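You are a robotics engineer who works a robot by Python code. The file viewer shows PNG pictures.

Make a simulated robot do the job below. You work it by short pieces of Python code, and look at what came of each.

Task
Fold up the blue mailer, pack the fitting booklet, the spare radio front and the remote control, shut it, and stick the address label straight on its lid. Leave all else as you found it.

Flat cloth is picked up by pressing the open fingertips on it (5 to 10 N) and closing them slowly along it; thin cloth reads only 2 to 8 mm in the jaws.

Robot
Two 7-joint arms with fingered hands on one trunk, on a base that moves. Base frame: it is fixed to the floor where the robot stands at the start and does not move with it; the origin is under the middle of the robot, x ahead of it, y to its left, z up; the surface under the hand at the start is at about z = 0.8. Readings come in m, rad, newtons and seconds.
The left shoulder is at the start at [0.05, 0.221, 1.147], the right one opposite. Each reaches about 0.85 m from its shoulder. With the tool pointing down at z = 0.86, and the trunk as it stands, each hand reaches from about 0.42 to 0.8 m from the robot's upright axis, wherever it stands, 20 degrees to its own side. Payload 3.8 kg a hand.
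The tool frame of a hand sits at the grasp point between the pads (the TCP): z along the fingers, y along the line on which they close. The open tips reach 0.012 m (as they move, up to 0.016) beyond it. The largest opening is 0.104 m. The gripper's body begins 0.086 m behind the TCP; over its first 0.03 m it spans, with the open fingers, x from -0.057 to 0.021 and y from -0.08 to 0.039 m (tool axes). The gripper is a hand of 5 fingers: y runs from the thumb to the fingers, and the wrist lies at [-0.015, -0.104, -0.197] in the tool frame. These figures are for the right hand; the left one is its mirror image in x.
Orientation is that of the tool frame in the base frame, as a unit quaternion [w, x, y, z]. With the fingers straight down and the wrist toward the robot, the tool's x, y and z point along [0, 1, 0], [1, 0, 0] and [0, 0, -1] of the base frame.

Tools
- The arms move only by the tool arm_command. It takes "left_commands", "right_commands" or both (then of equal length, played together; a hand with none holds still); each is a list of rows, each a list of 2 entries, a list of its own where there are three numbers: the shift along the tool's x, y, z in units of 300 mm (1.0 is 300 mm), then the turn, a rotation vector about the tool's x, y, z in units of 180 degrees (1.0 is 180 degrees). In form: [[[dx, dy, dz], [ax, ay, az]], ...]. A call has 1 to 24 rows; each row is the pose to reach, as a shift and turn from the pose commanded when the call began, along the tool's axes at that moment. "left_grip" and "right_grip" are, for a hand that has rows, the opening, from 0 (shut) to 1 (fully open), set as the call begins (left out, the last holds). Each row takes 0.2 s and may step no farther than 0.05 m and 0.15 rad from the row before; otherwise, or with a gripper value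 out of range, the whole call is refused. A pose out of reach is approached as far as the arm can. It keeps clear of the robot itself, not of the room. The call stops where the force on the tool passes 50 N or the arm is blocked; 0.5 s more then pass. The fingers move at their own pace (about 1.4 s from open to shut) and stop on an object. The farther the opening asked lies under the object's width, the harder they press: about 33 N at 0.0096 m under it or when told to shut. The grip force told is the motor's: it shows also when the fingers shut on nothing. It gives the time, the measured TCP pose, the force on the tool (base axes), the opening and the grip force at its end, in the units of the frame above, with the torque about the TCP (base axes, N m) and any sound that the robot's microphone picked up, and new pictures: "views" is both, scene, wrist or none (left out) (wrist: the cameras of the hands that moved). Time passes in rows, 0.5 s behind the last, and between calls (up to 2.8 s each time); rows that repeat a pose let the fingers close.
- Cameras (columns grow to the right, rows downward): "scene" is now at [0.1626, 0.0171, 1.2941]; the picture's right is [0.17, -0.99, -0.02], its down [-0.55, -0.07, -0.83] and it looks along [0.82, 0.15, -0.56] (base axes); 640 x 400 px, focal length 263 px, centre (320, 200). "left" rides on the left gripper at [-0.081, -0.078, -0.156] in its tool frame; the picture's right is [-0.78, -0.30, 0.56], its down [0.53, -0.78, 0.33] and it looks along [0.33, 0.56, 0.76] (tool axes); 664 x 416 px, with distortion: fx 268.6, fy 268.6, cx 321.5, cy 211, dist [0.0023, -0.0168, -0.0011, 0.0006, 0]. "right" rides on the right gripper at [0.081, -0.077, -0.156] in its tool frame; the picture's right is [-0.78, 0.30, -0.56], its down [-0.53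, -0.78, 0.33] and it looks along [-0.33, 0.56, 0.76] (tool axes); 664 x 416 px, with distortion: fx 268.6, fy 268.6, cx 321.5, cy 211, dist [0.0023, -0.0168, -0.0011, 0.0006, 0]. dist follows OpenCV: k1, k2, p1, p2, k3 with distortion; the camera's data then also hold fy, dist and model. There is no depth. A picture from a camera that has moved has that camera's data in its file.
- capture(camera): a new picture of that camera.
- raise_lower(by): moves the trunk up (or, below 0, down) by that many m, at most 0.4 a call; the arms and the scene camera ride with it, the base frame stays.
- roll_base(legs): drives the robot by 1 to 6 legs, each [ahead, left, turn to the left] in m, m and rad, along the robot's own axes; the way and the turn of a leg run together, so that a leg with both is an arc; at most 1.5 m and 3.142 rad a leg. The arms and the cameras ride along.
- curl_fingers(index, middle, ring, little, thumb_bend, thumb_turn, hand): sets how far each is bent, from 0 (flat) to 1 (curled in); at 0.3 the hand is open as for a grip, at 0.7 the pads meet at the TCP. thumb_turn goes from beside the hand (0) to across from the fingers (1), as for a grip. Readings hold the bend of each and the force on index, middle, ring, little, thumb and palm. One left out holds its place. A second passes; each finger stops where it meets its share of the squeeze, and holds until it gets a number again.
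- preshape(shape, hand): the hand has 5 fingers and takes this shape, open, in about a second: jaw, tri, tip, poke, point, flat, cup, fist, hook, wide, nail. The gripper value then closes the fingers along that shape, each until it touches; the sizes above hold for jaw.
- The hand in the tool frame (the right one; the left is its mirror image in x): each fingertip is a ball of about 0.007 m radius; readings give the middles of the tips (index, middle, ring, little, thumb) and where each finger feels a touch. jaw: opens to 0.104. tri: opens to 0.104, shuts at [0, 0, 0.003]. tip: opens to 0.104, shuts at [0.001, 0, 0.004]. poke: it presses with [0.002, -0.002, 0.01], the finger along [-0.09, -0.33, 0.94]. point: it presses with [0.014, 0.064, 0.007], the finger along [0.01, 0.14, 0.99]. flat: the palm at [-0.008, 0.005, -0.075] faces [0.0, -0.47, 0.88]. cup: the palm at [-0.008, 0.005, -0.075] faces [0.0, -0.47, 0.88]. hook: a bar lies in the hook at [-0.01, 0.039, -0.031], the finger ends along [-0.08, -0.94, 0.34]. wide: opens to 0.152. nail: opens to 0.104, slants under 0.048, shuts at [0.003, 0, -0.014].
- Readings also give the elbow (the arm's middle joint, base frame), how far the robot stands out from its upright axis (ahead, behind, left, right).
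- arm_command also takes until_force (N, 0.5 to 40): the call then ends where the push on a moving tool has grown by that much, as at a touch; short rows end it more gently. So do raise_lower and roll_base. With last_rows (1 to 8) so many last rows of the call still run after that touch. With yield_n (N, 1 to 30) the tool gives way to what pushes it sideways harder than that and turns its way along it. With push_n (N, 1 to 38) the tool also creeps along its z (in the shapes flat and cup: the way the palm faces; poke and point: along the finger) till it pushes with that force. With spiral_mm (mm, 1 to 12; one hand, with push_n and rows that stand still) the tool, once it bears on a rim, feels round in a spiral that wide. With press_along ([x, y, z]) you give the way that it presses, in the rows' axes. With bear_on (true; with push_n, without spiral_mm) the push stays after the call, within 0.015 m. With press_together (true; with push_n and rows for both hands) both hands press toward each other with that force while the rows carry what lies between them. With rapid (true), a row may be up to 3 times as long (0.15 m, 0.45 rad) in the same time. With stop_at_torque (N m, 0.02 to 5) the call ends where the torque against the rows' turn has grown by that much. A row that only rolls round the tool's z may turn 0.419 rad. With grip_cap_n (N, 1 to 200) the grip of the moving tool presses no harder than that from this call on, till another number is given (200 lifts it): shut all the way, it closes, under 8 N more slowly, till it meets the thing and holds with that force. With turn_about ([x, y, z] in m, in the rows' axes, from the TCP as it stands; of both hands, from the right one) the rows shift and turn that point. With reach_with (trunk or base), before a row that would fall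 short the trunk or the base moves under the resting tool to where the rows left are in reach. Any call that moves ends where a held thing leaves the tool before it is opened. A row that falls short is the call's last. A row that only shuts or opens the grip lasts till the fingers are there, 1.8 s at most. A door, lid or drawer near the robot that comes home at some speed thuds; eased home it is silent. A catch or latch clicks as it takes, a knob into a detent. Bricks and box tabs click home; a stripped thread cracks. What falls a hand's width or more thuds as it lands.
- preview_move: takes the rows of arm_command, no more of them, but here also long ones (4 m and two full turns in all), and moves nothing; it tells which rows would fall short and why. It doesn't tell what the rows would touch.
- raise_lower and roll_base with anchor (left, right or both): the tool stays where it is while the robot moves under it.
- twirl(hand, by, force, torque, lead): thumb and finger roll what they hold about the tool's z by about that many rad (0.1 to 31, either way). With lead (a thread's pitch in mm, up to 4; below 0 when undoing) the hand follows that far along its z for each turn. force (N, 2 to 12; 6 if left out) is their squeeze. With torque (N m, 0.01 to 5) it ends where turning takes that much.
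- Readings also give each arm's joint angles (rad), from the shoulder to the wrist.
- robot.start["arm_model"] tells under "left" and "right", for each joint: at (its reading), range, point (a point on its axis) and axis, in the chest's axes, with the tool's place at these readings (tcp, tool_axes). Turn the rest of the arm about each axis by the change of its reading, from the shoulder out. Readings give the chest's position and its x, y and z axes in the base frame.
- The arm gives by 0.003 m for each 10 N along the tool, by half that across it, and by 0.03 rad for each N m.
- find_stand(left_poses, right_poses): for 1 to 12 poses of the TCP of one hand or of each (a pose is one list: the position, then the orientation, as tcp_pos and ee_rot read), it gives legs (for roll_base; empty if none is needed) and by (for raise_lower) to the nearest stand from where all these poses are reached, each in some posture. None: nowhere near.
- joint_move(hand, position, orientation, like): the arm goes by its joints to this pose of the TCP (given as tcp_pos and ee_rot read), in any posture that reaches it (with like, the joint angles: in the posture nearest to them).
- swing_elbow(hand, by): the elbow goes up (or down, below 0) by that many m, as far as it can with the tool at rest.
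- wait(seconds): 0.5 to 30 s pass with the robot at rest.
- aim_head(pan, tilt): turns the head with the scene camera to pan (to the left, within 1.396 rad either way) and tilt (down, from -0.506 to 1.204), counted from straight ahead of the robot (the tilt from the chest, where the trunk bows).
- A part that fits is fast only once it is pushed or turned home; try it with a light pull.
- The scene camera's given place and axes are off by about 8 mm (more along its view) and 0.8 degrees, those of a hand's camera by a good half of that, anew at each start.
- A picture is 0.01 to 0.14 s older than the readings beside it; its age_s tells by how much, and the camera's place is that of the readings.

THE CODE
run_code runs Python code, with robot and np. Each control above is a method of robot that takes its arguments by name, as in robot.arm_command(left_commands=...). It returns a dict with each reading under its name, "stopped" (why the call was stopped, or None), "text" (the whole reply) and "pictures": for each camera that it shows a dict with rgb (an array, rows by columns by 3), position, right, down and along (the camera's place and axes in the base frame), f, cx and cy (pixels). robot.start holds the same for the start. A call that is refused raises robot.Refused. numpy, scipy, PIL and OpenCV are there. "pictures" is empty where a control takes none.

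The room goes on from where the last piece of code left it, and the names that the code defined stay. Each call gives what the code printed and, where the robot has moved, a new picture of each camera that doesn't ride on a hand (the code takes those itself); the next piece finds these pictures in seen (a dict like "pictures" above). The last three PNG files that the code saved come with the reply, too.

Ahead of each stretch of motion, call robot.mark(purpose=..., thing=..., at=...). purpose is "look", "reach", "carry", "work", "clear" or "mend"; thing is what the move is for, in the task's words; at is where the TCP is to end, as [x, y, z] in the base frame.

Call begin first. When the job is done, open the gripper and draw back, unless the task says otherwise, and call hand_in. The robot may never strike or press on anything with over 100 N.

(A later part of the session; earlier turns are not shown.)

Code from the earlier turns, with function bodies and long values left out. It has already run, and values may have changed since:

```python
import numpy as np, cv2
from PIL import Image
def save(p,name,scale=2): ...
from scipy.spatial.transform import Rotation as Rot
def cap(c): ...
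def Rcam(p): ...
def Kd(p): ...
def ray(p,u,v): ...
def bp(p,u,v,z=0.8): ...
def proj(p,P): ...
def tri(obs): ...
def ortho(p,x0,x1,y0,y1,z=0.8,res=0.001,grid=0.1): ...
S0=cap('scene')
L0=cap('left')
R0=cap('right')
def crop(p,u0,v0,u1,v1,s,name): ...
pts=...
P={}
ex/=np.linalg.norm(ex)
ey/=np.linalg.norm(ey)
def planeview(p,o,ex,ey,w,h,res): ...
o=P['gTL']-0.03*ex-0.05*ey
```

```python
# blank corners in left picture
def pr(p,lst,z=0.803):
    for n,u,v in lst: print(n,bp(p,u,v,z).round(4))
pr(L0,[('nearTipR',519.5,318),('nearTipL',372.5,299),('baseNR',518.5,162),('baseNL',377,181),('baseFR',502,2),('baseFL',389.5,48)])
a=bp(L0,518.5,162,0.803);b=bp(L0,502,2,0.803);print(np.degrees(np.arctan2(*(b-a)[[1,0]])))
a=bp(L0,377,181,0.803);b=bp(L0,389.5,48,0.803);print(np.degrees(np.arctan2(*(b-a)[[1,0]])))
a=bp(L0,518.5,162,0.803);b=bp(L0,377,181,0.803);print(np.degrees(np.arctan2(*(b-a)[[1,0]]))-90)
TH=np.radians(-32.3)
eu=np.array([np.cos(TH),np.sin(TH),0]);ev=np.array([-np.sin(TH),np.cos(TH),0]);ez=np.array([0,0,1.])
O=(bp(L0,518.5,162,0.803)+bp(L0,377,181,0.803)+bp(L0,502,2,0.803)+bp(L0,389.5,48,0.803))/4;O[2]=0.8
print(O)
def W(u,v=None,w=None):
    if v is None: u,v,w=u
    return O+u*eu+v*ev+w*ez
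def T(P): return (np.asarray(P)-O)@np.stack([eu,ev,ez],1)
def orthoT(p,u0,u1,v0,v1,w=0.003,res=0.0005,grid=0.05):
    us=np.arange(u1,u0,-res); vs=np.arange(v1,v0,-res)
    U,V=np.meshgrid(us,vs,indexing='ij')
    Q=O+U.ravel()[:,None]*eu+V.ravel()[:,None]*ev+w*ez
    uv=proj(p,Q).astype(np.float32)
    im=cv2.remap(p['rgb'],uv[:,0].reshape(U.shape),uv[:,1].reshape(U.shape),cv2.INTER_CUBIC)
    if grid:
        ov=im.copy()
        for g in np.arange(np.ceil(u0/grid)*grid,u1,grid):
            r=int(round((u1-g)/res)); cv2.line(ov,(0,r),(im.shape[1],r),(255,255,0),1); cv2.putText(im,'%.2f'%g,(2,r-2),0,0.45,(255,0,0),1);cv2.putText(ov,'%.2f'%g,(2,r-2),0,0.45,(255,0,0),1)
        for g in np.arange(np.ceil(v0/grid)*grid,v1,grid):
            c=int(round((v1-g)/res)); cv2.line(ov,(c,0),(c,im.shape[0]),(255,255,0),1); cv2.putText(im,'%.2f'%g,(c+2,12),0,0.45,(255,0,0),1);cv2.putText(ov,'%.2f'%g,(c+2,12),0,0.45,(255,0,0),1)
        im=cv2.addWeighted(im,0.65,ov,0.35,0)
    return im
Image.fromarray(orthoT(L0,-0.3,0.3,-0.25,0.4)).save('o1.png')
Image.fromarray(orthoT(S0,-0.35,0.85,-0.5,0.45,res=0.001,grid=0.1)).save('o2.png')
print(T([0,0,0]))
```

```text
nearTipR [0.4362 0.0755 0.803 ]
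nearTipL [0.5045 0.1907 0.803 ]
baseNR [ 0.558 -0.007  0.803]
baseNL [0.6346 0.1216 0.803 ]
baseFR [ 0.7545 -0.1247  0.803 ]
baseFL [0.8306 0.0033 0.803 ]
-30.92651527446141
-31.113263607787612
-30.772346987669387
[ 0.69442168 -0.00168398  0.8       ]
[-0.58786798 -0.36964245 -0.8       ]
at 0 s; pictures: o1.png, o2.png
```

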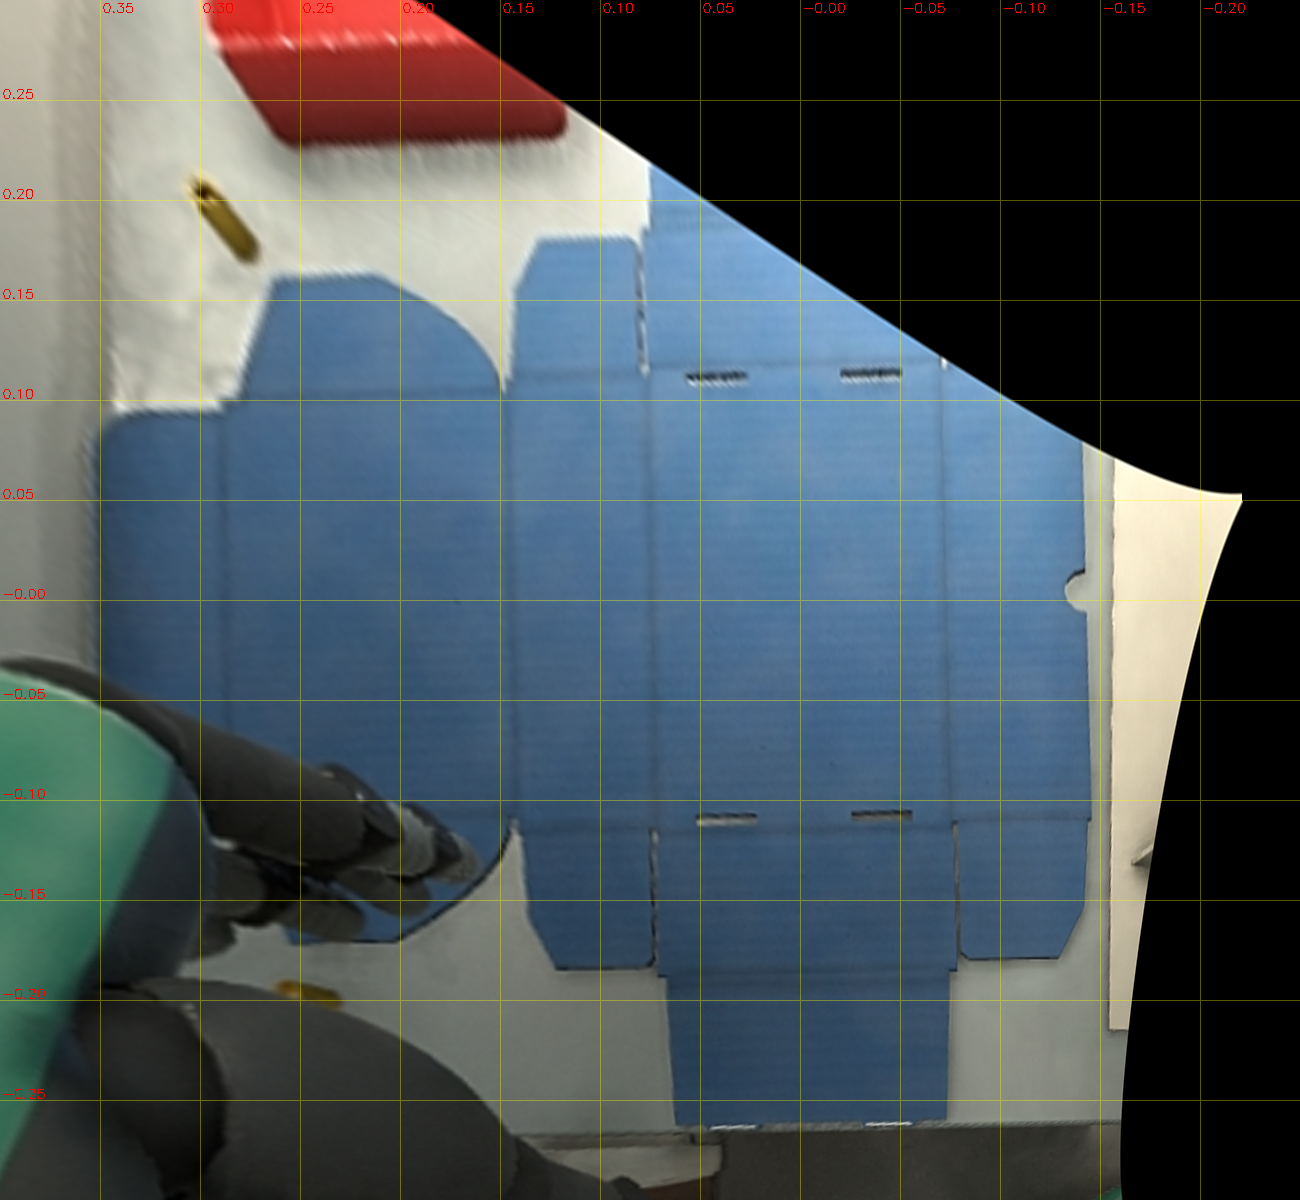

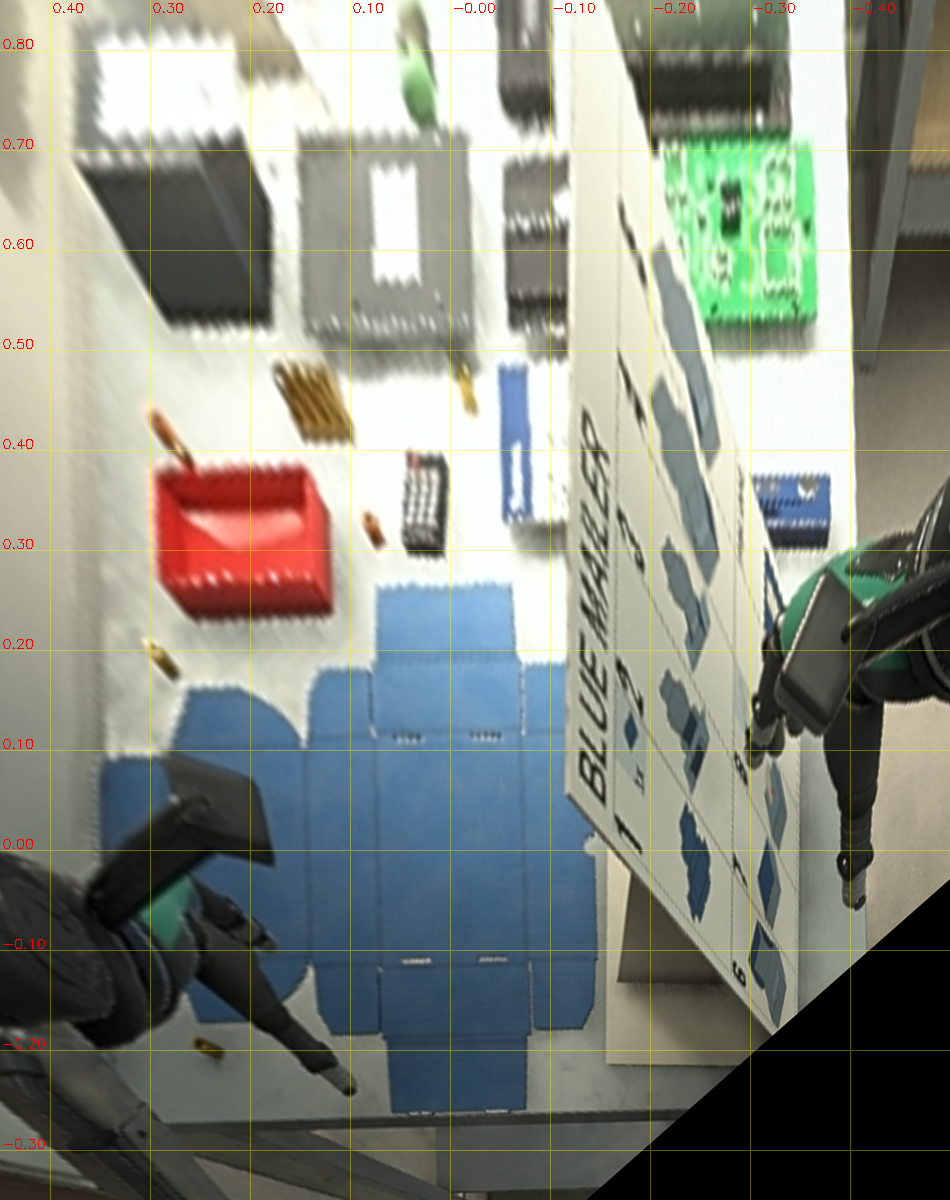

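```python
TH=np.radians(-30.95)
eu=np.array([np.cos(TH),np.sin(TH),0]);ev=np.array([-np.sin(TH),np.cos(TH),0])
def bpv(p,u,v,vv):
    r=ray(p,u,v);o=np.array(p['position']); s=(vv-(o-O)@ev)/(r@ev); return T(o+s*r)
for vv in (0.3,0.34,0.38):
    print(vv,'handle tip',bpv(S0,50,234,vv).round(3),'root',bpv(S0,122,206,vv).round(3),'plate',bpv(S0,93,173,vv).round(3))
print('floor at door frame',T(bp(S0,241,385,0)), T(bp(S0,257,372,0)),'leg',T(bp(S0,266,378,0)))
print('floor L',T(bp(L0,380,400,0)),T(bp(L0,390,310,0)))
print('card',{k:T(v).round(3) for k,v in P.items()},T(bp(R0,180,350,0.8)),T(bp(R0,86,176,0.803)))
print('robot',T([0,0,0.8]))
crop(L0,320,300,400,380,12,'c1.png')
crop(L0,240,150,400,260,8,'c2.png')
crop(R0,270,160,390,370,6,'c3.png')
```

```text
0.3 handle tip [-0.509  0.3    0.217] root [-0.403  0.3    0.216] plate [-0.417  0.3    0.292]
0.34 handle tip [-0.512  0.34   0.198] root [-0.399  0.34   0.196] plate [-0.414  0.34   0.278]
0.38 handle tip [-0.515  0.38   0.178] root [-0.394  0.38   0.176] plate [-0.41   0.38   0.263]
floor at door frame [-0.32530595  0.35465257 -0.8       ] [-0.2480008   0.34238819 -0.8       ] leg [-0.23754973  0.29233827 -0.8       ]
floor L [-0.59292838  0.36292477 -0.8       ] [-0.27526935  0.34813675 -0.8       ]
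card {'TR': array([ 0.141, -0.215,  0.276]), 'gTL': array([-0.205, -0.204,  0.237]), 'gML': array([-0.204, -0.272,  0.121]), 'gM2': array([-0.114, -0.275,  0.102])} [-0.21538796 -0.34039263  0.        ] [-0.20950642 -0.1461533   0.003     ]
robot [-0.59641349 -0.35568982  0.        ]
at 0 s; pictures: c1.png, c2.png, c3.png
```

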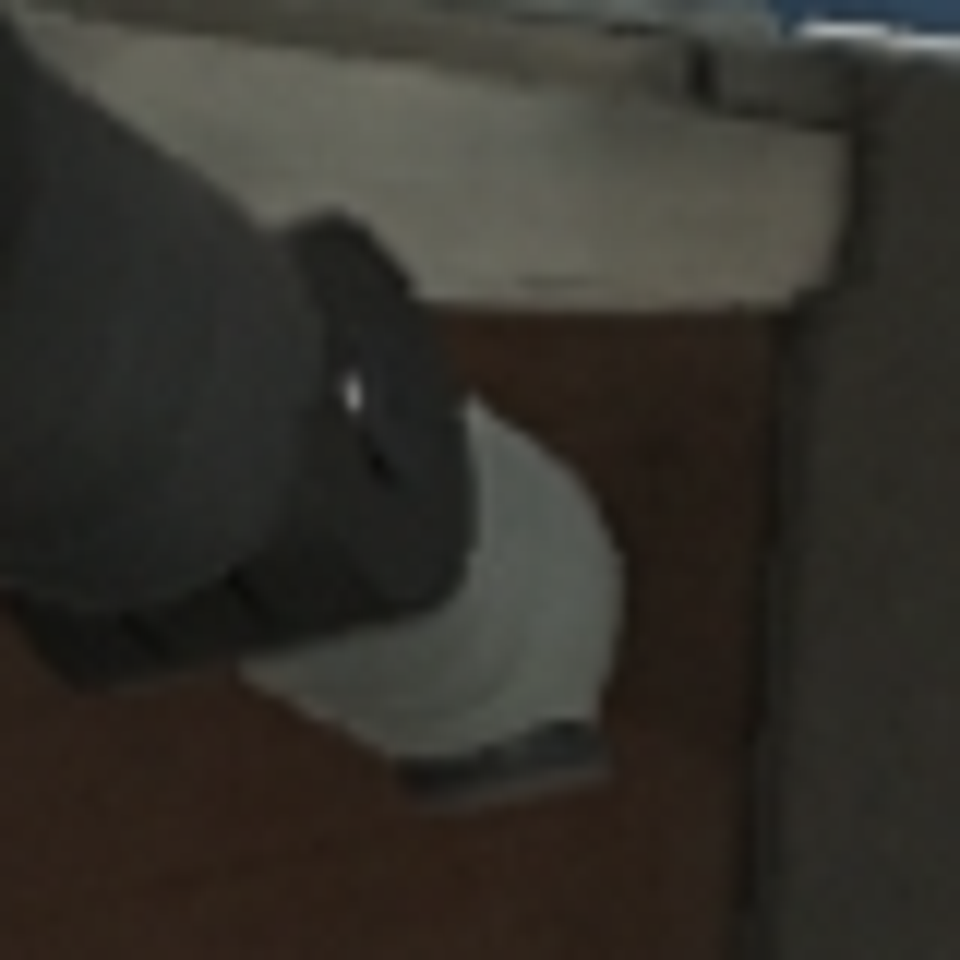

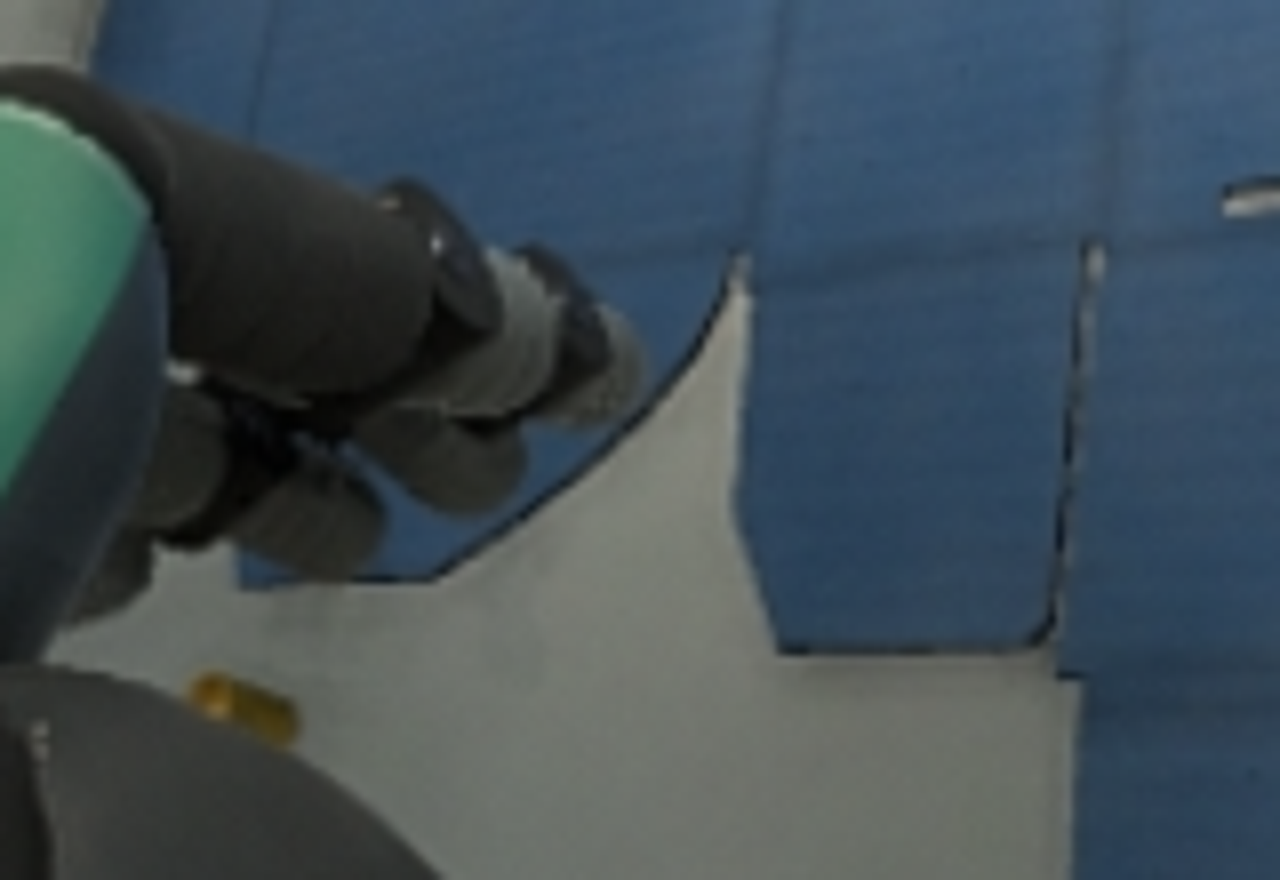

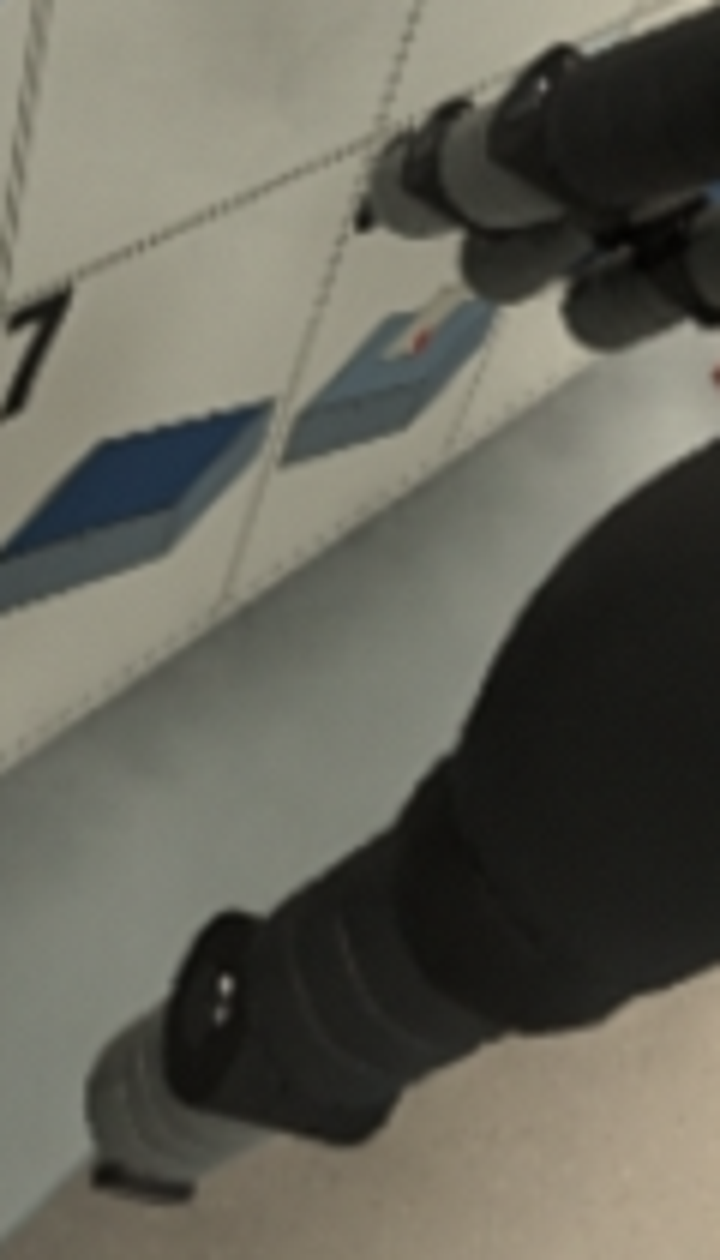

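```python
from scipy.optimize import least_squares
AM=robot.start['arm_model']
ST=robot.start
def fk_chest(h,q):
    m=AM[h];R=np.eye(3);t=np.zeros(3);pts=[];axs=[]
    for i in range(7):
        a=np.array(m['axis'][i]);a/=np.linalg.norm(a);p=np.array(m['point'][i])
        pts.append(R@p+t);axs.append(R@a)
        Ri=Rot.from_rotvec(a*(q[i]-m['at'][i])).as_matrix()
        t=R@(p-Ri@p)+t;R=R@Ri
    return R@np.array(m['tcp'])+t,R@np.array(m['tool_axes']).T,np.array(pts),np.array(axs)
def chest(s): return np.array(s['chest position']),np.array(s['chest axes']).T
def fk(h,q,ch):
    p,R,pts,ax=fk_chest(h,q);c,C=ch
    return c+C@p,C@R,c+pts@C.T,ax@C.T
def q2R(q): return Rot.from_quat([q[1],q[2],q[3],q[0]]).as_matrix()
def R2q(R): q=Rot.from_matrix(R).as_quat(); return [q[3],q[0],q[1],q[2]]
for h in ['left','right']:
    p,R,pts,ax=fk(h,ST[h+'_joint angles'],chest(ST));print(p,ST[h+'_tcp_pos'],pts[3],ST[h+'_elbow'])
def ik(h,p,R,ch,q0,wq=0.01):
    lo,hi=np.array(AM[h]['range']).T
    q0=np.clip(q0,lo+0.031,hi-0.031)
    def f(q):
        a,B,_,_=fk(h,q,ch)
        return np.r_[(a-p)*10,Rot.from_matrix(B@R.T).as_rotvec()*2,wq*(q-q0)]
    r=least_squares(f,q0,bounds=(lo+0.03,hi-0.03),xtol=1e-5,ftol=1e-6)
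    return r.x,np.linalg.norm(r.fun[:3])/10,np.linalg.norm(r.fun[3:6])/2
def BT(): return np.stack([eu,ev,ez],1)
def ori(yaw=0,pitch=0,roll=0):
    # table frame; yaw of tool y from +u toward +v; pitch>0: fingers swing forward (toward tool y); roll>0: fingers swing toward the left of tool y
    R0_=np.array([[0,1,0],[1,0,0],[0,0,-1.]]).T
    return Rot.from_euler('z',yaw,degrees=True).as_matrix()@Rot.from_euler('x',roll,degrees=True).as_matrix()@Rot.from_euler('y',-pitch,degrees=True).as_matrix()@R0_
def chest_at(u,v,hd,z,pitch=0.141):
    C=BT()@Rot.from_euler('z',hd,degrees=True).as_matrix()@Rot.from_euler('y',pitch).as_matrix()
    return W(u,v,z-0.8),C
for z in (1.15,1.25,1.32):
  ch=chest_at(-0.58,-0.05,0,z)
  print('z',z)
  for h,pos,o in [('left',(0.05,-0.11,0.01),(-90,0,0)),('left',(0.0,-0.11,0.01),(-90,-20,0)),('right',(-0.08,0,0.01),(0,0,0)),('right',(-0.08,0,0.01),(20,30,0)),('left',(-0.14,0.11,0.01),(0,0,0)),('left',(0.115,0,0.03),(0,0,0)),('left',(0.23,0,0.01),(0,0,0)),('left',(-0.115,0,0.03),(0,0,0)),('right',(0.,0.1,0.03),(90,0,0))]:
    q,e1,e2=ik(h,W(pos),BT()@ori(*o),ch,np.array(ST[h+'_joint angles']))
    _,_,pts,_=fk(h,q,ch)
    print(h,pos,o,'err %.3f %.2f'%(e1,e2),q.round(2),'elbow',T(pts[3]).round(2),'wrist',T(pts[5]).round(2))
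```

```text
[0.50845806 0.16457141 0.94250181] [0.5085, 0.1636, 0.9419] [0.20211327 0.29595569 0.90671697] [0.2009, 0.2967, 0.9056]
[ 0.41207599 -0.20987945  0.96437287] [0.4121, -0.2112, 0.9641] [ 0.14867525 -0.34134953  0.89835026] [0.1472, -0.347, 0.9012]
z 1.15
left (0.05, -0.11, 0.01) (-90, 0, 0) err 0.011 0.06 [ 1.38 -0.26 -0.19  0.19  0.73 -1.23 -1.42] elbow [-0.27  0.09  0.28] wrist [ 0.04 -0.    0.21]
left (0.0, -0.11, 0.01) (-90, -20, 0) err 0.000 0.00 [ 1.3  -0.35 -0.35  0.39  0.45 -1.44 -1.13] elbow [-0.28  0.06  0.26] wrist [ 0.01 -0.08  0.23]
right (-0.08, 0, 0.01) (0, 0, 0) err 0.000 0.00 [ 0.59 -0.04 -0.75  1.67 -0.16 -1.55  0.74] elbow [-0.4  -0.24  0.09] wrist [-0.18 -0.02  0.21]
right (-0.08, 0, 0.01) (20, 30, 0) err 0.000 0.00 [ 0.25  0.16 -0.72  1.91 -0.34 -0.82  0.57] elbow [-0.49 -0.3   0.06] wrist [-0.25 -0.08  0.13]
left (-0.14, 0.11, 0.01) (0, 0, 0) err 0.000 0.00 [ 0.16  0.37 -0.31  2.22  0.1  -1.51  0.47] elbow [-0.51  0.27  0.07] wrist [-0.24  0.13  0.21]
left (0.115, 0, 0.03) (0, 0, 0) err 0.000 0.00 [ 1.06 -0.08 -0.45  0.9   0.05 -1.18  0.43] elbow [-0.29  0.14  0.19] wrist [0.01 0.02 0.23]
left (0.23, 0, 0.01) (0, 0, 0) err 0.048 0.17 [ 1.41 -0.14 -0.98  0.19  0.58 -0.62  0.49] elbow [-0.26  0.11  0.28] wrist [0.05 0.03 0.2 ]
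left (-0.115, 0, 0.03) (0, 0, 0) err 0.000 0.00 [ 0.42  0.18 -0.6   2.04 -0.06 -1.64  0.62] elbow [-0.44  0.21  0.07] wrist [-0.22  0.01  0.23]
right (0.0, 0.1, 0.03) (90, 0, 0) err 0.002 0.01 [ 1.4  -0.37 -0.66  0.22  1.13 -1.18 -1.22] elbow [-0.28 -0.15  0.29] wrist [ 0.01 -0.01  0.23]
z 1.25
left (0.05, -0.11, 0.01) (-90, 0, 0) err 0.026 0.13 [ 1.23 -0.23 -0.47  0.19  1.   -1.02 -1.51] elbow [-0.28  0.09  0.34] wrist [0.01 0.   0.22]
left (0.0, -0.11, 0.01) (-90, -20, 0) err 0.011 0.06 [ 1.24 -0.36 -0.43  0.19  0.53 -1.14 -1.22] elbow [-0.29  0.06  0.35] wrist [-0.01 -0.07  0.23]
right (-0.08, 0, 0.01) (0, 0, 0) err 0.000 0.00 [ 0.48 -0.04 -0.76  1.48 -0.25 -1.28  0.8 ] elbow [-0.42 -0.24  0.18] wrist [-0.18 -0.02  0.21]
right (-0.08, 0, 0.01) (20, 30, 0) err 0.000 0.00 [ 0.11  0.02 -0.59  1.63 -0.49 -0.48  0.54] elbow [-0.53 -0.26  0.15] wrist [-0.25 -0.08  0.13]
left (-0.14, 0.11, 0.01) (0, 0, 0) err 0.000 0.00 [ 0.05  0.38 -0.36  2.01  0.02 -1.2   0.51] elbow [-0.54  0.27  0.17] wrist [-0.24  0.12  0.21]
left (0.115, 0, 0.03) (0, 0, 0) err 0.000 0.00 [ 1.06 -0.13 -0.46  0.55  0.01 -0.86  0.47] elbow [-0.3   0.12  0.29] wrist [0.01 0.02 0.23]
left (0.23, 0, 0.01) (0, 0, 0) err 0.075 0.20 [ 1.22 -0.19 -0.21  0.19 -0.2  -0.46  0.45] elbow [-0.28  0.11  0.33] wrist [0.02 0.04 0.21]
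left (-0.115, 0, 0.03) (0, 0, 0) err 0.000 0.00 [ 0.29  0.2  -0.62  1.86 -0.14 -1.35  0.67] elbow [-0.47  0.21  0.16] wrist [-0.22  0.01  0.23]
right (0.0, 0.1, 0.03) (90, 0, 0) err 0.016 0.08 [ 1.23 -0.37 -0.56  0.19  1.   -0.99 -1.35] elbow [-0.29 -0.15  0.34] wrist [-0.01 -0.01  0.23]
z 1.32
left (0.05, -0.11, 0.01) (-90, 0, 0) err 0.044 0.19 [ 1.13 -0.2  -0.76  0.19  1.29 -0.85 -1.58] elbow [-0.29  0.09  0.38] wrist [-0.01  0.01  0.23]
left (0.0, -0.11, 0.01) (-90, -20, 0) err 0.026 0.12 [ 1.14 -0.32 -0.7   0.19  0.76 -0.96 -1.24] elbow [-0.3   0.06  0.39] wrist [-0.03 -0.06  0.24]
right (-0.08, 0, 0.01) (0, 0, 0) err 0.000 0.00 [ 0.45 -0.07 -0.75  1.26 -0.31 -1.08  0.86] elbow [-0.43 -0.23  0.25] wrist [-0.18 -0.02  0.21]
right (-0.08, 0, 0.01) (20, 30, 0) err 0.000 0.00 [ 0.04 -0.22 -0.32  1.37 -0.33 -0.17  0.08] elbow [-0.54 -0.2   0.23] wrist [-0.25 -0.08  0.13]
left (-0.14, 0.11, 0.01) (0, 0, 0) err 0.000 0.00 [ 0.03  0.35 -0.4   1.82 -0.04 -1.    0.54] elbow [-0.54  0.26  0.23] wrist [-0.24  0.12  0.21]
left (0.115, 0, 0.03) (0, 0, 0) err 0.013 0.04 [ 1.12 -0.21 -0.37  0.19 -0.12 -0.54  0.53] elbow [-0.29  0.1   0.38] wrist [-0.01  0.02  0.23]
left (0.23, 0, 0.01) (0, 0, 0) err 0.103 0.22 [ 1.12 -0.18 -0.23  0.19 -0.27 -0.36  0.54] elbow [-0.29  0.11  0.38] wrist [-0.    0.05  0.23]
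left (-0.115, 0, 0.03) (0, 0, 0) err 0.000 0.00 [ 0.24  0.18 -0.63  1.68 -0.2  -1.15  0.71] elbow [-0.49  0.21  0.23] wrist [-0.22  0.01  0.23]
right (0.0, 0.1, 0.03) (90, 0, 0) err 0.032 0.14 [ 1.11 -0.37 -0.49  0.19  0.92 -0.85 -1.44] elbow [-0.31 -0.15  0.38] wrist [-0.04 -0.02  0.24]
at 0 s; pictures: none, as the robot has not moved
```

```python
def pose(pos,o): return list(map(float,np.r_[W(pos),R2q(BT()@ori(*o))]))
def standT(r):
    x,y,hd=r0['robot x, y, heading']
    return r
r0=ST
for L,Rr in [([pose((0.03,-0.11,0.01),(-90,0,0))],[pose((-0.08,0,0.01),(10,20,0))]),
            ([pose((0.23,0,0.01),(0,0,0))],None),
            (None,[pose((0.23,0,0.01),(0,0,0))]),
            ([pose((0.23,0,0.01),(0,0,0)),pose((-0.14,0.11,0.01),(0,0,0)),pose((0.03,-0.11,0.01),(-90,0,0))],[pose((0.23,0,0.01),(0,0,0)),pose((-0.08,0,0.01),(10,20,0))]),
            ([pose((0.33,0,0.01),(0,0,0))],None),
            ]:
    kw={}
    if L: kw['left_poses']=L
    if Rr: kw['right_poses']=Rr
    r=robot.find_stand(**kw); print(r['text'])
    if r.get('legs'):
        l=r['legs'][0];print(T([l[0],l[1],0.8]).round(3),np.degrees(l[2])+31)
```

```text
legs: [[0.075, 0.075, 0.0], [0.0, 0.0, -0.524]]
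by: -0.2
[-0.571 -0.253  0.   ] 31.0
legs: [[0.075, 0.075, 0.0], [0.0, 0.0, -1.047]]
by: -0.2
[-0.571 -0.253  0.   ] 31.0
legs: [[0.225, 0.225, 0.0]]
by: -0.1
[-0.519 -0.047  0.   ] 31.0
legs: None
by: None
legs: [[0.375, -0.525, 0.0]]
by: -0.1
[-0.005 -0.613  0.   ] 31.0
at 0 s; pictures: scene
```

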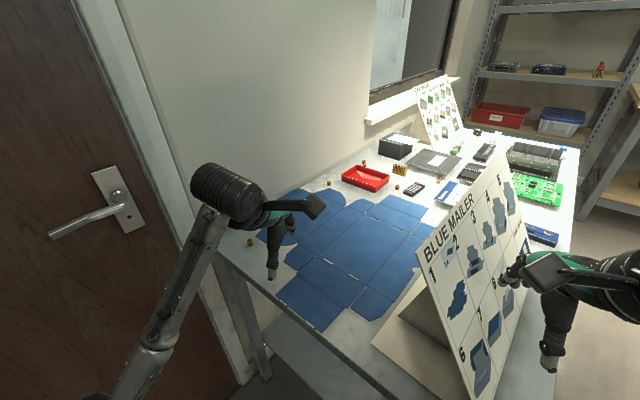

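```python
robot.mark(purpose='look',thing='blue mailer',at=ST['left_tcp_pos'])
r=robot.aim_head(pan=0.0,tilt=0.85);ST=r
S1=r['pictures']['scene'];print({k:v for k,v in S1.items() if k!='rgb'})
save(S1,'s.png')
Image.fromarray(orthoT(S1,-0.9,0.2,-0.9,0.5,w=-0.8,res=0.0015,grid=0.1)).save('o1.png')
```

```text
{'position': array([ 0.1425, -0.    ,  1.2588]), 'right': array([ 3.e-04, -1.e+00, -1.e-04]), 'down': array([-8.366e-01, -2.000e-04, -5.478e-01]), 'along': array([ 5.478e-01,  2.000e-04, -8.366e-01]), 'f': 263.2, 'cx': 320.0, 'cy': 200.0, 'age_s': 0.081}
at 1 s; pictures: scene, s.png, o1.png
```

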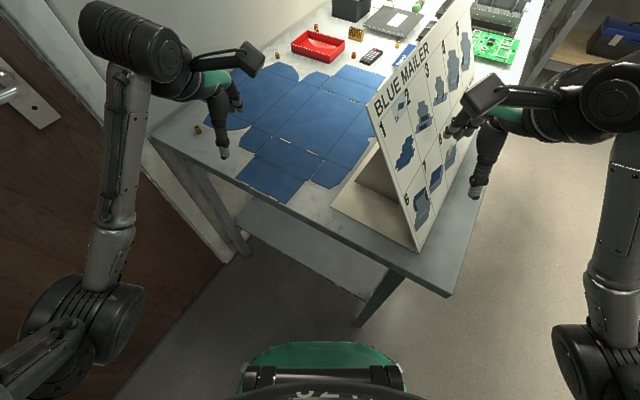

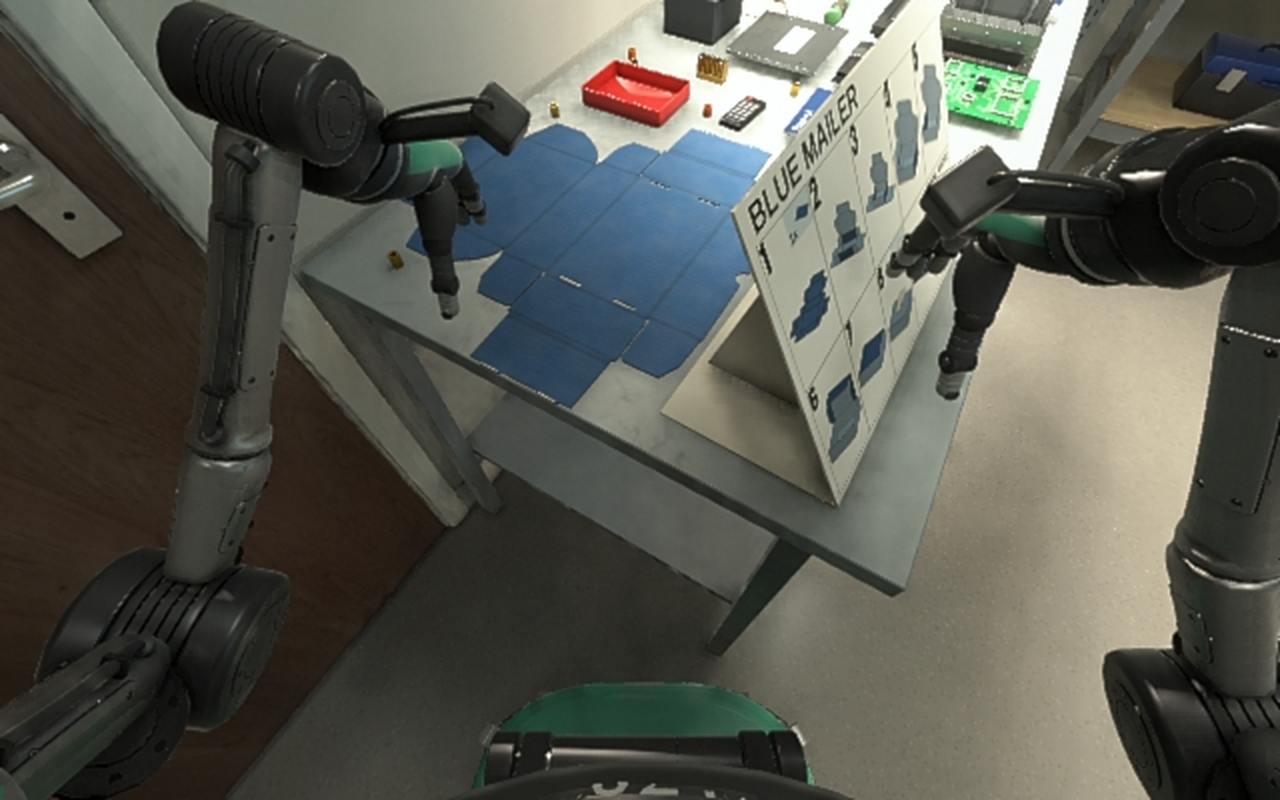

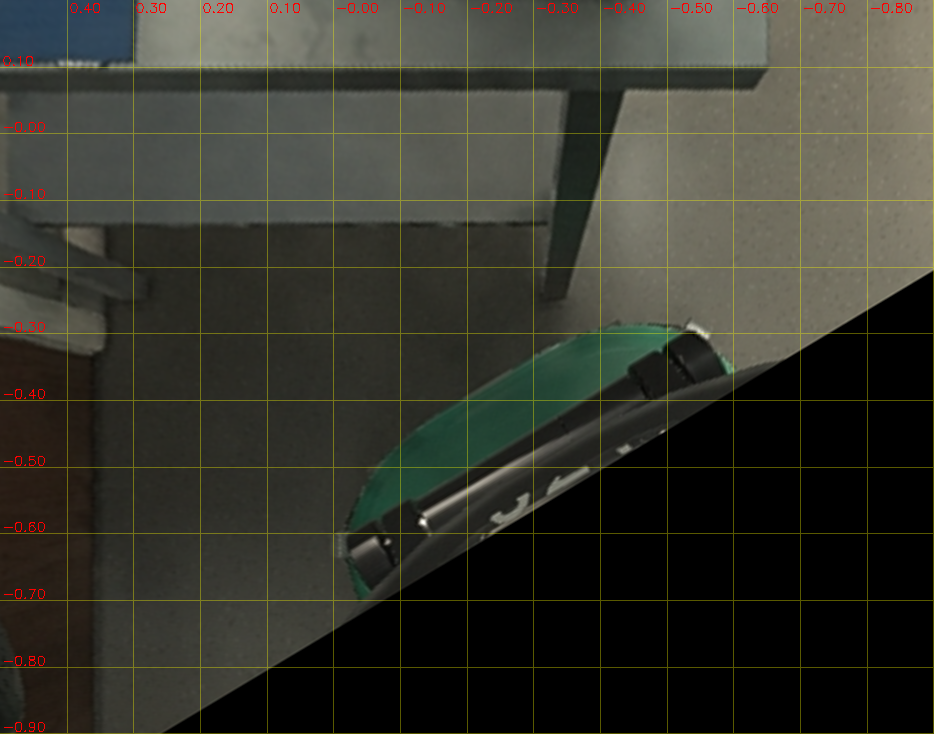

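```python
from scipy.spatial.transform import Slerp
from scipy.interpolate import PchipInterpolator
def cur(h,s=None):
    s=s or ST
    return T(s[h+'_tcp_pos']),BT().T@q2R(s[h+'_ee_rot'])
def ypr(R):
    R0_=np.array([[0,1,0],[1,0,0],[0,0,-1.]]).T
    a=Rot.from_matrix(R@R0_.T).as_euler('ZXY',degrees=True)
    return np.array([a[0],-a[2],a[1]]).round(1)
def tips(h,s=None):
    s=s or ST;p,R=cur(h,s);return p+np.array(s[h+'_fingertips'])@R.T
def show(r=None,hs=('left','right'),tp=False):
    r=r or ST
    print('t',r['t'],'stopped:',r['stopped'],[l for l in r['text'].split('\n') if 'sound' in l.lower() or 'heard' in l.lower() or 'click' in l.lower()])
    for h in hs:
        p,R=cur(h,r)
        print(' ',h,p.round(4),ypr(R),'F',(np.array(r[h+'_ft_force'])@BT()).round(1),'gap',r[h+'_finger_gap'],'ff',r[h+'_finger forces'],'elb',T(r[h+'_elbow']).round(2),[ (k,r[k]) for k in r if k.startswith(h) and ('touch' in k or 'mean' in k)])
        if tp: print('   tips',tips(h,r).round(4).tolist(),'bend',r[h+'_bend'])
def asR(o): return ori(*o) if np.ndim(o)==1 else np.array(o)
def dense(h,wps,start=None,n=400):
    p0,R0_=start or cur(h)
    Ps=[p0]+[np.array(w[0],float) for w in wps];Rs=[R0_]
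    for w in wps: Rs.append(Rs[-1] if (len(w)<2 or w[1] is None) else asR(w[1]))
    d=[max(np.linalg.norm(Ps[i+1]-Ps[i]),Rot.from_matrix(Rs[i+1]@Rs[i].T).magnitude()*0.3,1e-5) for i in range(len(wps))]
    s=np.r_[0,np.cumsum(d)]
    return s,PchipInterpolator(s,np.array(Ps)) if len(Ps)>2 else (lambda t:np.array([np.interp(t,s,np.array(Ps)[:,k]) for k in range(3)]).T),Slerp(s,Rot.from_matrix(np.array(Rs)))
def path(h,wps,step=0.03,n=None,start=None,ease=True):
    s,fp,fr=dense(h,wps,start)
    if n is None: n=max(1,int(np.ceil(s[-1]/step+(0.8 if ease and s[-1]>2*step else 0))))
    x=np.arange(1,n+1)/n
    if ease and n>=4:
        w=np.ones(n);w[0]=w[-1]=0.6;x=np.cumsum(w)/w.sum()
    t=np.clip(x*s[-1],0,s[-1])
    return list(zip(fp(t),fr(t).as_matrix()))
def rows(h,poses,ref=None):
    p0,R0_=ref or cur(h)
    return [[list(map(float,R0_.T@(p-p0)/0.3)),list(map(float,Rot.from_matrix(R0_.T@R).as_rotvec()/np.pi))] for p,R in poses]
def send(L=None,R=None,refL=None,refR=None,preview=False,**kw):
    global ST
    if L is not None and R is not None:
        n=max(len(L),len(R));L=L+[L[-1]]*(n-len(L));R=R+[R[-1]]*(n-len(R))
    if L is not None: kw['left_commands']=rows('left',L,refL)
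    if R is not None: kw['right_commands']=rows('right',R,refR)
    if preview:
        r=robot.preview_move(**{k:v for k,v in kw.items() if k.endswith('_commands')});print(r['text']);return r
    ST=robot.arm_command(**kw);return ST
def mark(purpose,thing,at): robot.mark(purpose=purpose,thing=thing,at=[float(x) for x in W(at)])
# ---- coarse clearance model
def seg(a,b,n=8): return np.array([a+(b-a)*t for t in np.linspace(0,1,n)])
def armspheres(h,q,ch):
    p,R,pts,ax=fk(h,q,ch);S=[]
    for c in seg(pts[1],pts[3]): S.append((c,0.045,'upper'))
    S.append((pts[3],0.068,'elbow'))
    for c in seg(pts[3],pts[5],10): S.append((c,0.035,'fore'))
    for c in seg(pts[5]-0.035*ax[5],pts[5]+0.035*ax[5],3): S.append((c,0.042,'wrist'))
    sx=1 if h=='right' else -1
    for l,rr,nm in [((-0.015,-0.07,-0.153),0.038,'cuff'),((-0.015,-0.04,-0.115),0.036,'cuff'),((0.081,-0.082,-0.163),0.028,'cam'),((0.05,-0.085,-0.17),0.015,'cam'),((0.0,0.0,-0.095),0.022,'palm'),((-0.035,0.0,-0.095),0.022,'palm'),((0.0,0.028,-0.075),0.015,'knuckle'),((-0.04,0.025,-0.08),0.015,'knuckle')]:
        S.append((p+R@(np.array(l)*[sx,1,1]),rr,nm))
    return [(T(c),r_,n) for c,r_,n in S]
def envdist(c):
    u,v,w=c;out={}
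    out['wall']=(0.345 if -0.34<u<-0.24 else 0.362)-v
    out['handle']=np.linalg.norm([u-np.clip(u,-0.52,-0.39),v-np.clip(v,0.30,0.36),w-0.21])-0.012
    a=np.array([-0.34,0.0]);b=np.array([-0.2,0.278]);x=np.array([v,w]);t=np.clip((x-a)@(b-a)/((b-a)@(b-a)),0,1)
    out['card']=np.hypot(np.linalg.norm(x-a-t*(b-a)),u-np.clip(u,-0.215,0.2))
    out['table']=np.linalg.norm([u-np.clip(u,-0.265,1.3),v-np.clip(v,-0.42,0.35),w-np.clip(w,-0.04,0)])
    return out
def check(h,poses,ch=None,q0=None,other=None,extra=None):
    ch=ch or chest(ST);q=np.array(q0 if q0 is not None else ST[h+'_joint angles']);worst={};emax=0
    for i,(p,R) in enumerate(poses):
        q,e1,e2=ik(h,W(p),BT()@R,ch,q);emax=max(emax,e1+0.1*e2)
        for c,r_,n in armspheres(h,q,ch):
            ds=envdist(c)
            if extra: ds.update(extra(c))
            if other: ds['other']=min(np.linalg.norm(c-c2)-r2 for c2,r2,_ in other)
            for k,d in ds.items():
                if k not in worst or d-r_<worst[k][0]: worst[k]=(round(float(d-r_),3),n,i)
    print(h,'ikerr %.3f'%emax,{k:v for k,v in worst.items() if v[0]<0.06},'q',q.round(2));return q
def armnow(h): return armspheres(h,np.array(ST[h+'_joint angles']),chest(ST))
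show()
tgt=T([0.46,-0.17,1.13])
Pth=path('right',[(T([0.43,-0.21,1.05]),(31,20,0)),(tgt,(36,38,0))],step=0.035)
check('right',Pth);send(R=Pth,preview=True)
mark('reach','blue mailer',tgt)
send(R=Pth,right_grip=0.1);show(tp=True)
```

```text
t 1.3 stopped: None []
  left [-0.2445  0.0461  0.1419] [31.  -0.1 -0.1] F [-0.8  1.1 -0.2] gap 0.1039 ff [0.0, 0.0, 0.0, 0.0, 0.0, 0.0] elb [-0.58  0.    0.11] []
  right [-0.1344 -0.3249  0.1641] [31.   0.1  0.1] F [0.3 0.5 0.3] gap 0.1036 ff [0.1, 0.1, 0.0, 0.1, 0.0, 0.0] elb [-0.29 -0.58  0.1 ] []
right ikerr 0.033 {} q [ 2.72  1.25 -2.18  2.48  0.86 -1.08  1.37]
right hand would fall short: row 2, 3, 4, 5, 6, 7 (row 2: joint 4, 6 at its end (1 is at the shoulder); short by 0.027 m and 0.105 rad; the last pose is in reach with the trunk moved by -0.1 m; with reach_with the robot looks for a place from which the rows are in reach)
right fingertips at the last pose, as now bent (base frame): [[0.507, -0.159, 1.164], [0.51, -0.176, 1.164], [0.509, -0.193, 1.167], [0.497, -0.209, 1.181], [0.415, -0.173, 1.093]]
t 2.1 stopped: None []
  left [-0.2443  0.0463  0.1414] [31.  -0.1 -0.1] F [-0.2 -0.1 -0.5] gap 0.1039 ff [0.0, 0.0, 0.0, 0.0, 0.1, 0.1] elb [-0.58  0.    0.11] []
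   tips [[-0.1921, 0.0711, 0.1385], [-0.1995, 0.0858, 0.1364], [-0.207, 0.1016, 0.1408], [-0.2171, 0.1124, 0.1605], [-0.295, 0.0161, 0.1391]] bend [0.3, 0.3, 0.3, 0.3, 0.3, 0.97]
  right [-0.1297 -0.3223  0.1809] [31.   3.2  0.1] F [ 0.6 -0.2  0.2] gap 0.0609 ff [0.1, 0.1, 0.0, 0.0, 0.1, 0.1] elb [-0.28 -0.58  0.11] []
   tips [[-0.101, -0.2978, 0.1795], [-0.0926, -0.3132, 0.179], [-0.0837, -0.3264, 0.1824], [-0.072, -0.337, 0.1954], [-0.1621, -0.3419, 0.1755]] bend [0.47, 0.47, 0.47, 0.45, 0.47, 0.99]
at 3 s; pictures: scene
```

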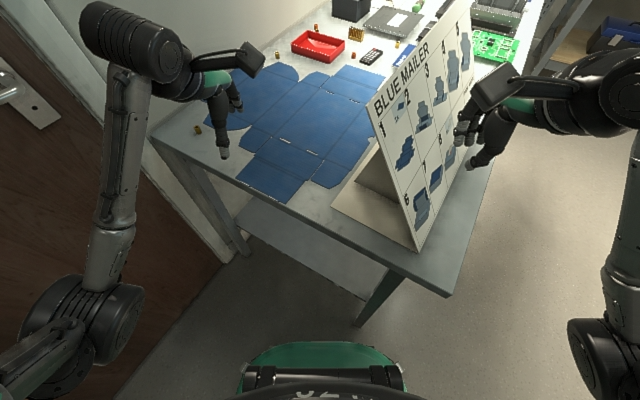

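```python
print([l for l in ST['text'].split('\n')][:3], ST['text'].split('\n')[-4:])
mark('reach','blue mailer',cur('right')[0]+[0,0,0.15])
ST=robot.raise_lower(by=0.15);show(tp=True)
print(ST['chest position'],ST['chest axes'],ST['stands out'],ST['robot x, y, heading'])
def baseT(s=None):
    x,y,h=(s or ST)['robot x, y, heading'];t=T([x,y,0.8]);return np.array([t[0],t[1],np.degrees(h-TH)])
def leg_to(u,v,hd,frm=None):
    # straight slide + turn as one arc leg
    b=baseT() if frm is None else frm
    a=np.radians(b[2]);d=np.array([u-b[0],v-b[1]]);dl=np.array([[np.cos(a),np.sin(a)],[-np.sin(a),np.cos(a)]])@d
    th=np.radians(hd-b[2])
    if abs(th)<1e-4: return [float(dl[0]),float(dl[1]),0.]
    V=np.array([[np.sin(th),-(1-np.cos(th))],[1-np.cos(th),np.sin(th)]])/th
    x=np.linalg.solve(V,dl);return [float(x[0]),float(x[1]),float(th)]
def chest_for(u,v,hd,s=None):
    s=s or ST;b=baseT(s);c,C=chest(s);Rz=Rot.from_euler('z',hd-b[2],degrees=True).as_matrix()
    return W(u,v,0)+Rz@(c-W(b[0],b[1],0)),Rz@C
def check_drive(u,v,hd):
    b=baseT()
    for h in ('left','right'):
        worst={}
        for t in np.linspace(0,1,11):
            ch=chest_for(*(b+(np.array([u,v,hd])-b)*t))
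            for c,r_,n in armspheres(h,np.array(ST[h+'_joint angles']),ch):
                for k,d in envdist(c).items():
                    if k not in worst or d-r_<worst[k][0]: worst[k]=(round(float(d-r_),3),n,round(t,1))
        print(h,worst)
check_drive(-0.56,-0.08,0);print(baseT(),leg_to(-0.56,-0.08,0))
```

```text
['t: 2.1', 'left_tcp_pos: [0.5087, 0.1637, 0.9414]', 'left_ee_rot: [0.0, 0.707, 0.707, -0.001]'] ['stands out: [0.585, 0.32, 0.358, 0.426]', 'chest position: [0.0111, 0.001, 1.1525]', 'chest axes: [[0.99, 0.0, -0.1409], [0.0, 1.0, -0.0001], [0.1409, 0.0001, 0.99]]', 'head pan, tilt: [0.0, 0.85]']
t 5.2 stopped: None []
  left [-0.2443  0.0457  0.2897] [31.  -0.3  0. ] F [ 0.3 -0.9 -1.4] gap 0.1039 ff [0.0, 0.0, 0.0, 0.0, 0.1, 0.1] elb [-0.59 -0.02  0.27] []
   tips [[-0.1921, 0.0705, 0.2866], [-0.1996, 0.0852, 0.2845], [-0.207, 0.101, 0.2889], [-0.2171, 0.1119, 0.3086], [-0.295, 0.0156, 0.2876]] bend [0.3, 0.3, 0.3, 0.3, 0.3, 0.97]
  right [-0.1314 -0.3226  0.3297] [31.   3.3  0.1] F [-0.2  0.2  0.2] gap 0.0108 ff [0.1, 0.0, 0.0, 0.0, 0.1, 0.0] elb [-0.3  -0.6   0.27] []
   tips [[-0.124, -0.3106, 0.3264], [-0.1153, -0.326, 0.3263], [-0.1068, -0.3392, 0.33], [-0.0973, -0.3521, 0.3425], [-0.1421, -0.3294, 0.3265]] bend [0.67, 0.66, 0.66, 0.66, 0.66, 1.0]
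[-0.0242, 0.0004, 1.3032] [[0.9998, 0.0, -0.0192], [0.0, 1.0, 0.0], [0.0192, 0.0, 0.9998]] [0.585, 0.32, 0.35, 0.434] [0.0038, 0.0017, -0.0]
left {'wall': (0.089, 'elbow', np.float64(1.0)), 'handle': (0.032, 'elbow', np.float64(1.0)), 'card': (0.199, 'cam', np.float64(0.0)), 'table': (0.226, 'elbow', np.float64(1.0))}
right {'wall': (0.546, 'cam', np.float64(1.0)), 'handle': (0.56, 'cam', np.float64(1.0)), 'card': (0.141, 'knuckle', np.float64(1.0)), 'table': (0.241, 'elbow', np.float64(0.6))}
[-0.59402884 -0.35227757 30.95      ] [0.10673670741509252, 0.2564335624625628, -0.540179403492245]
at 5 s; pictures: scene
```

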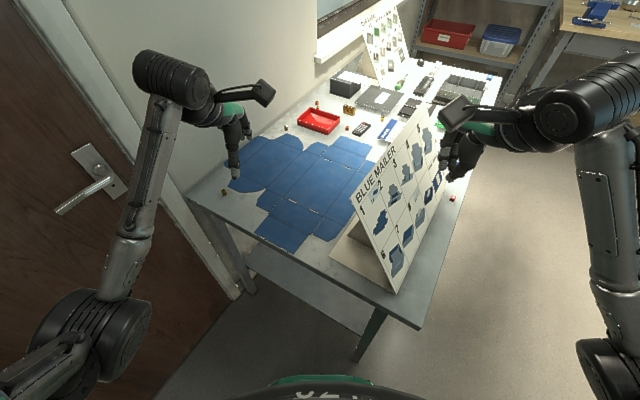

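```python
S2=seen['scene'];L2=cap('left');R2=cap('right')
mark('reach','blue mailer',(-0.05,0.083,0.29))
ST=robot.roll_base(legs=[leg_to(-0.56,-0.08,0)]);show();print(baseT())
S3=cap('scene');L3=cap('left');R3=cap('right')
save(S3,'s.png');save(L3,'l.png');save(R3,'r.png')
```

```text
t 7.2 stopped: None []
  left [-0.055   0.0781  0.2922] [ 0.5 -0.   0. ] F [ 0.4 -0.9  0.1] gap 0.1039 ff [0.0, 0.0, 0.1, 0.1, 0.0, 0.0] elb [-0.38  0.2   0.27] []
  right [-0.1439 -0.2968  0.3302] [0.4 3.5 0.1] F [-0.1 -0.5 -0.2] gap 0.0108 ff [0.1, 0.1, 0.0, 0.0, 0.0, 0.1] elb [-0.43 -0.45  0.27] []
[-0.5599577  -0.09001295  0.1821664 ]
at 7 s; pictures: scene, s.png, l.png, r.png
```

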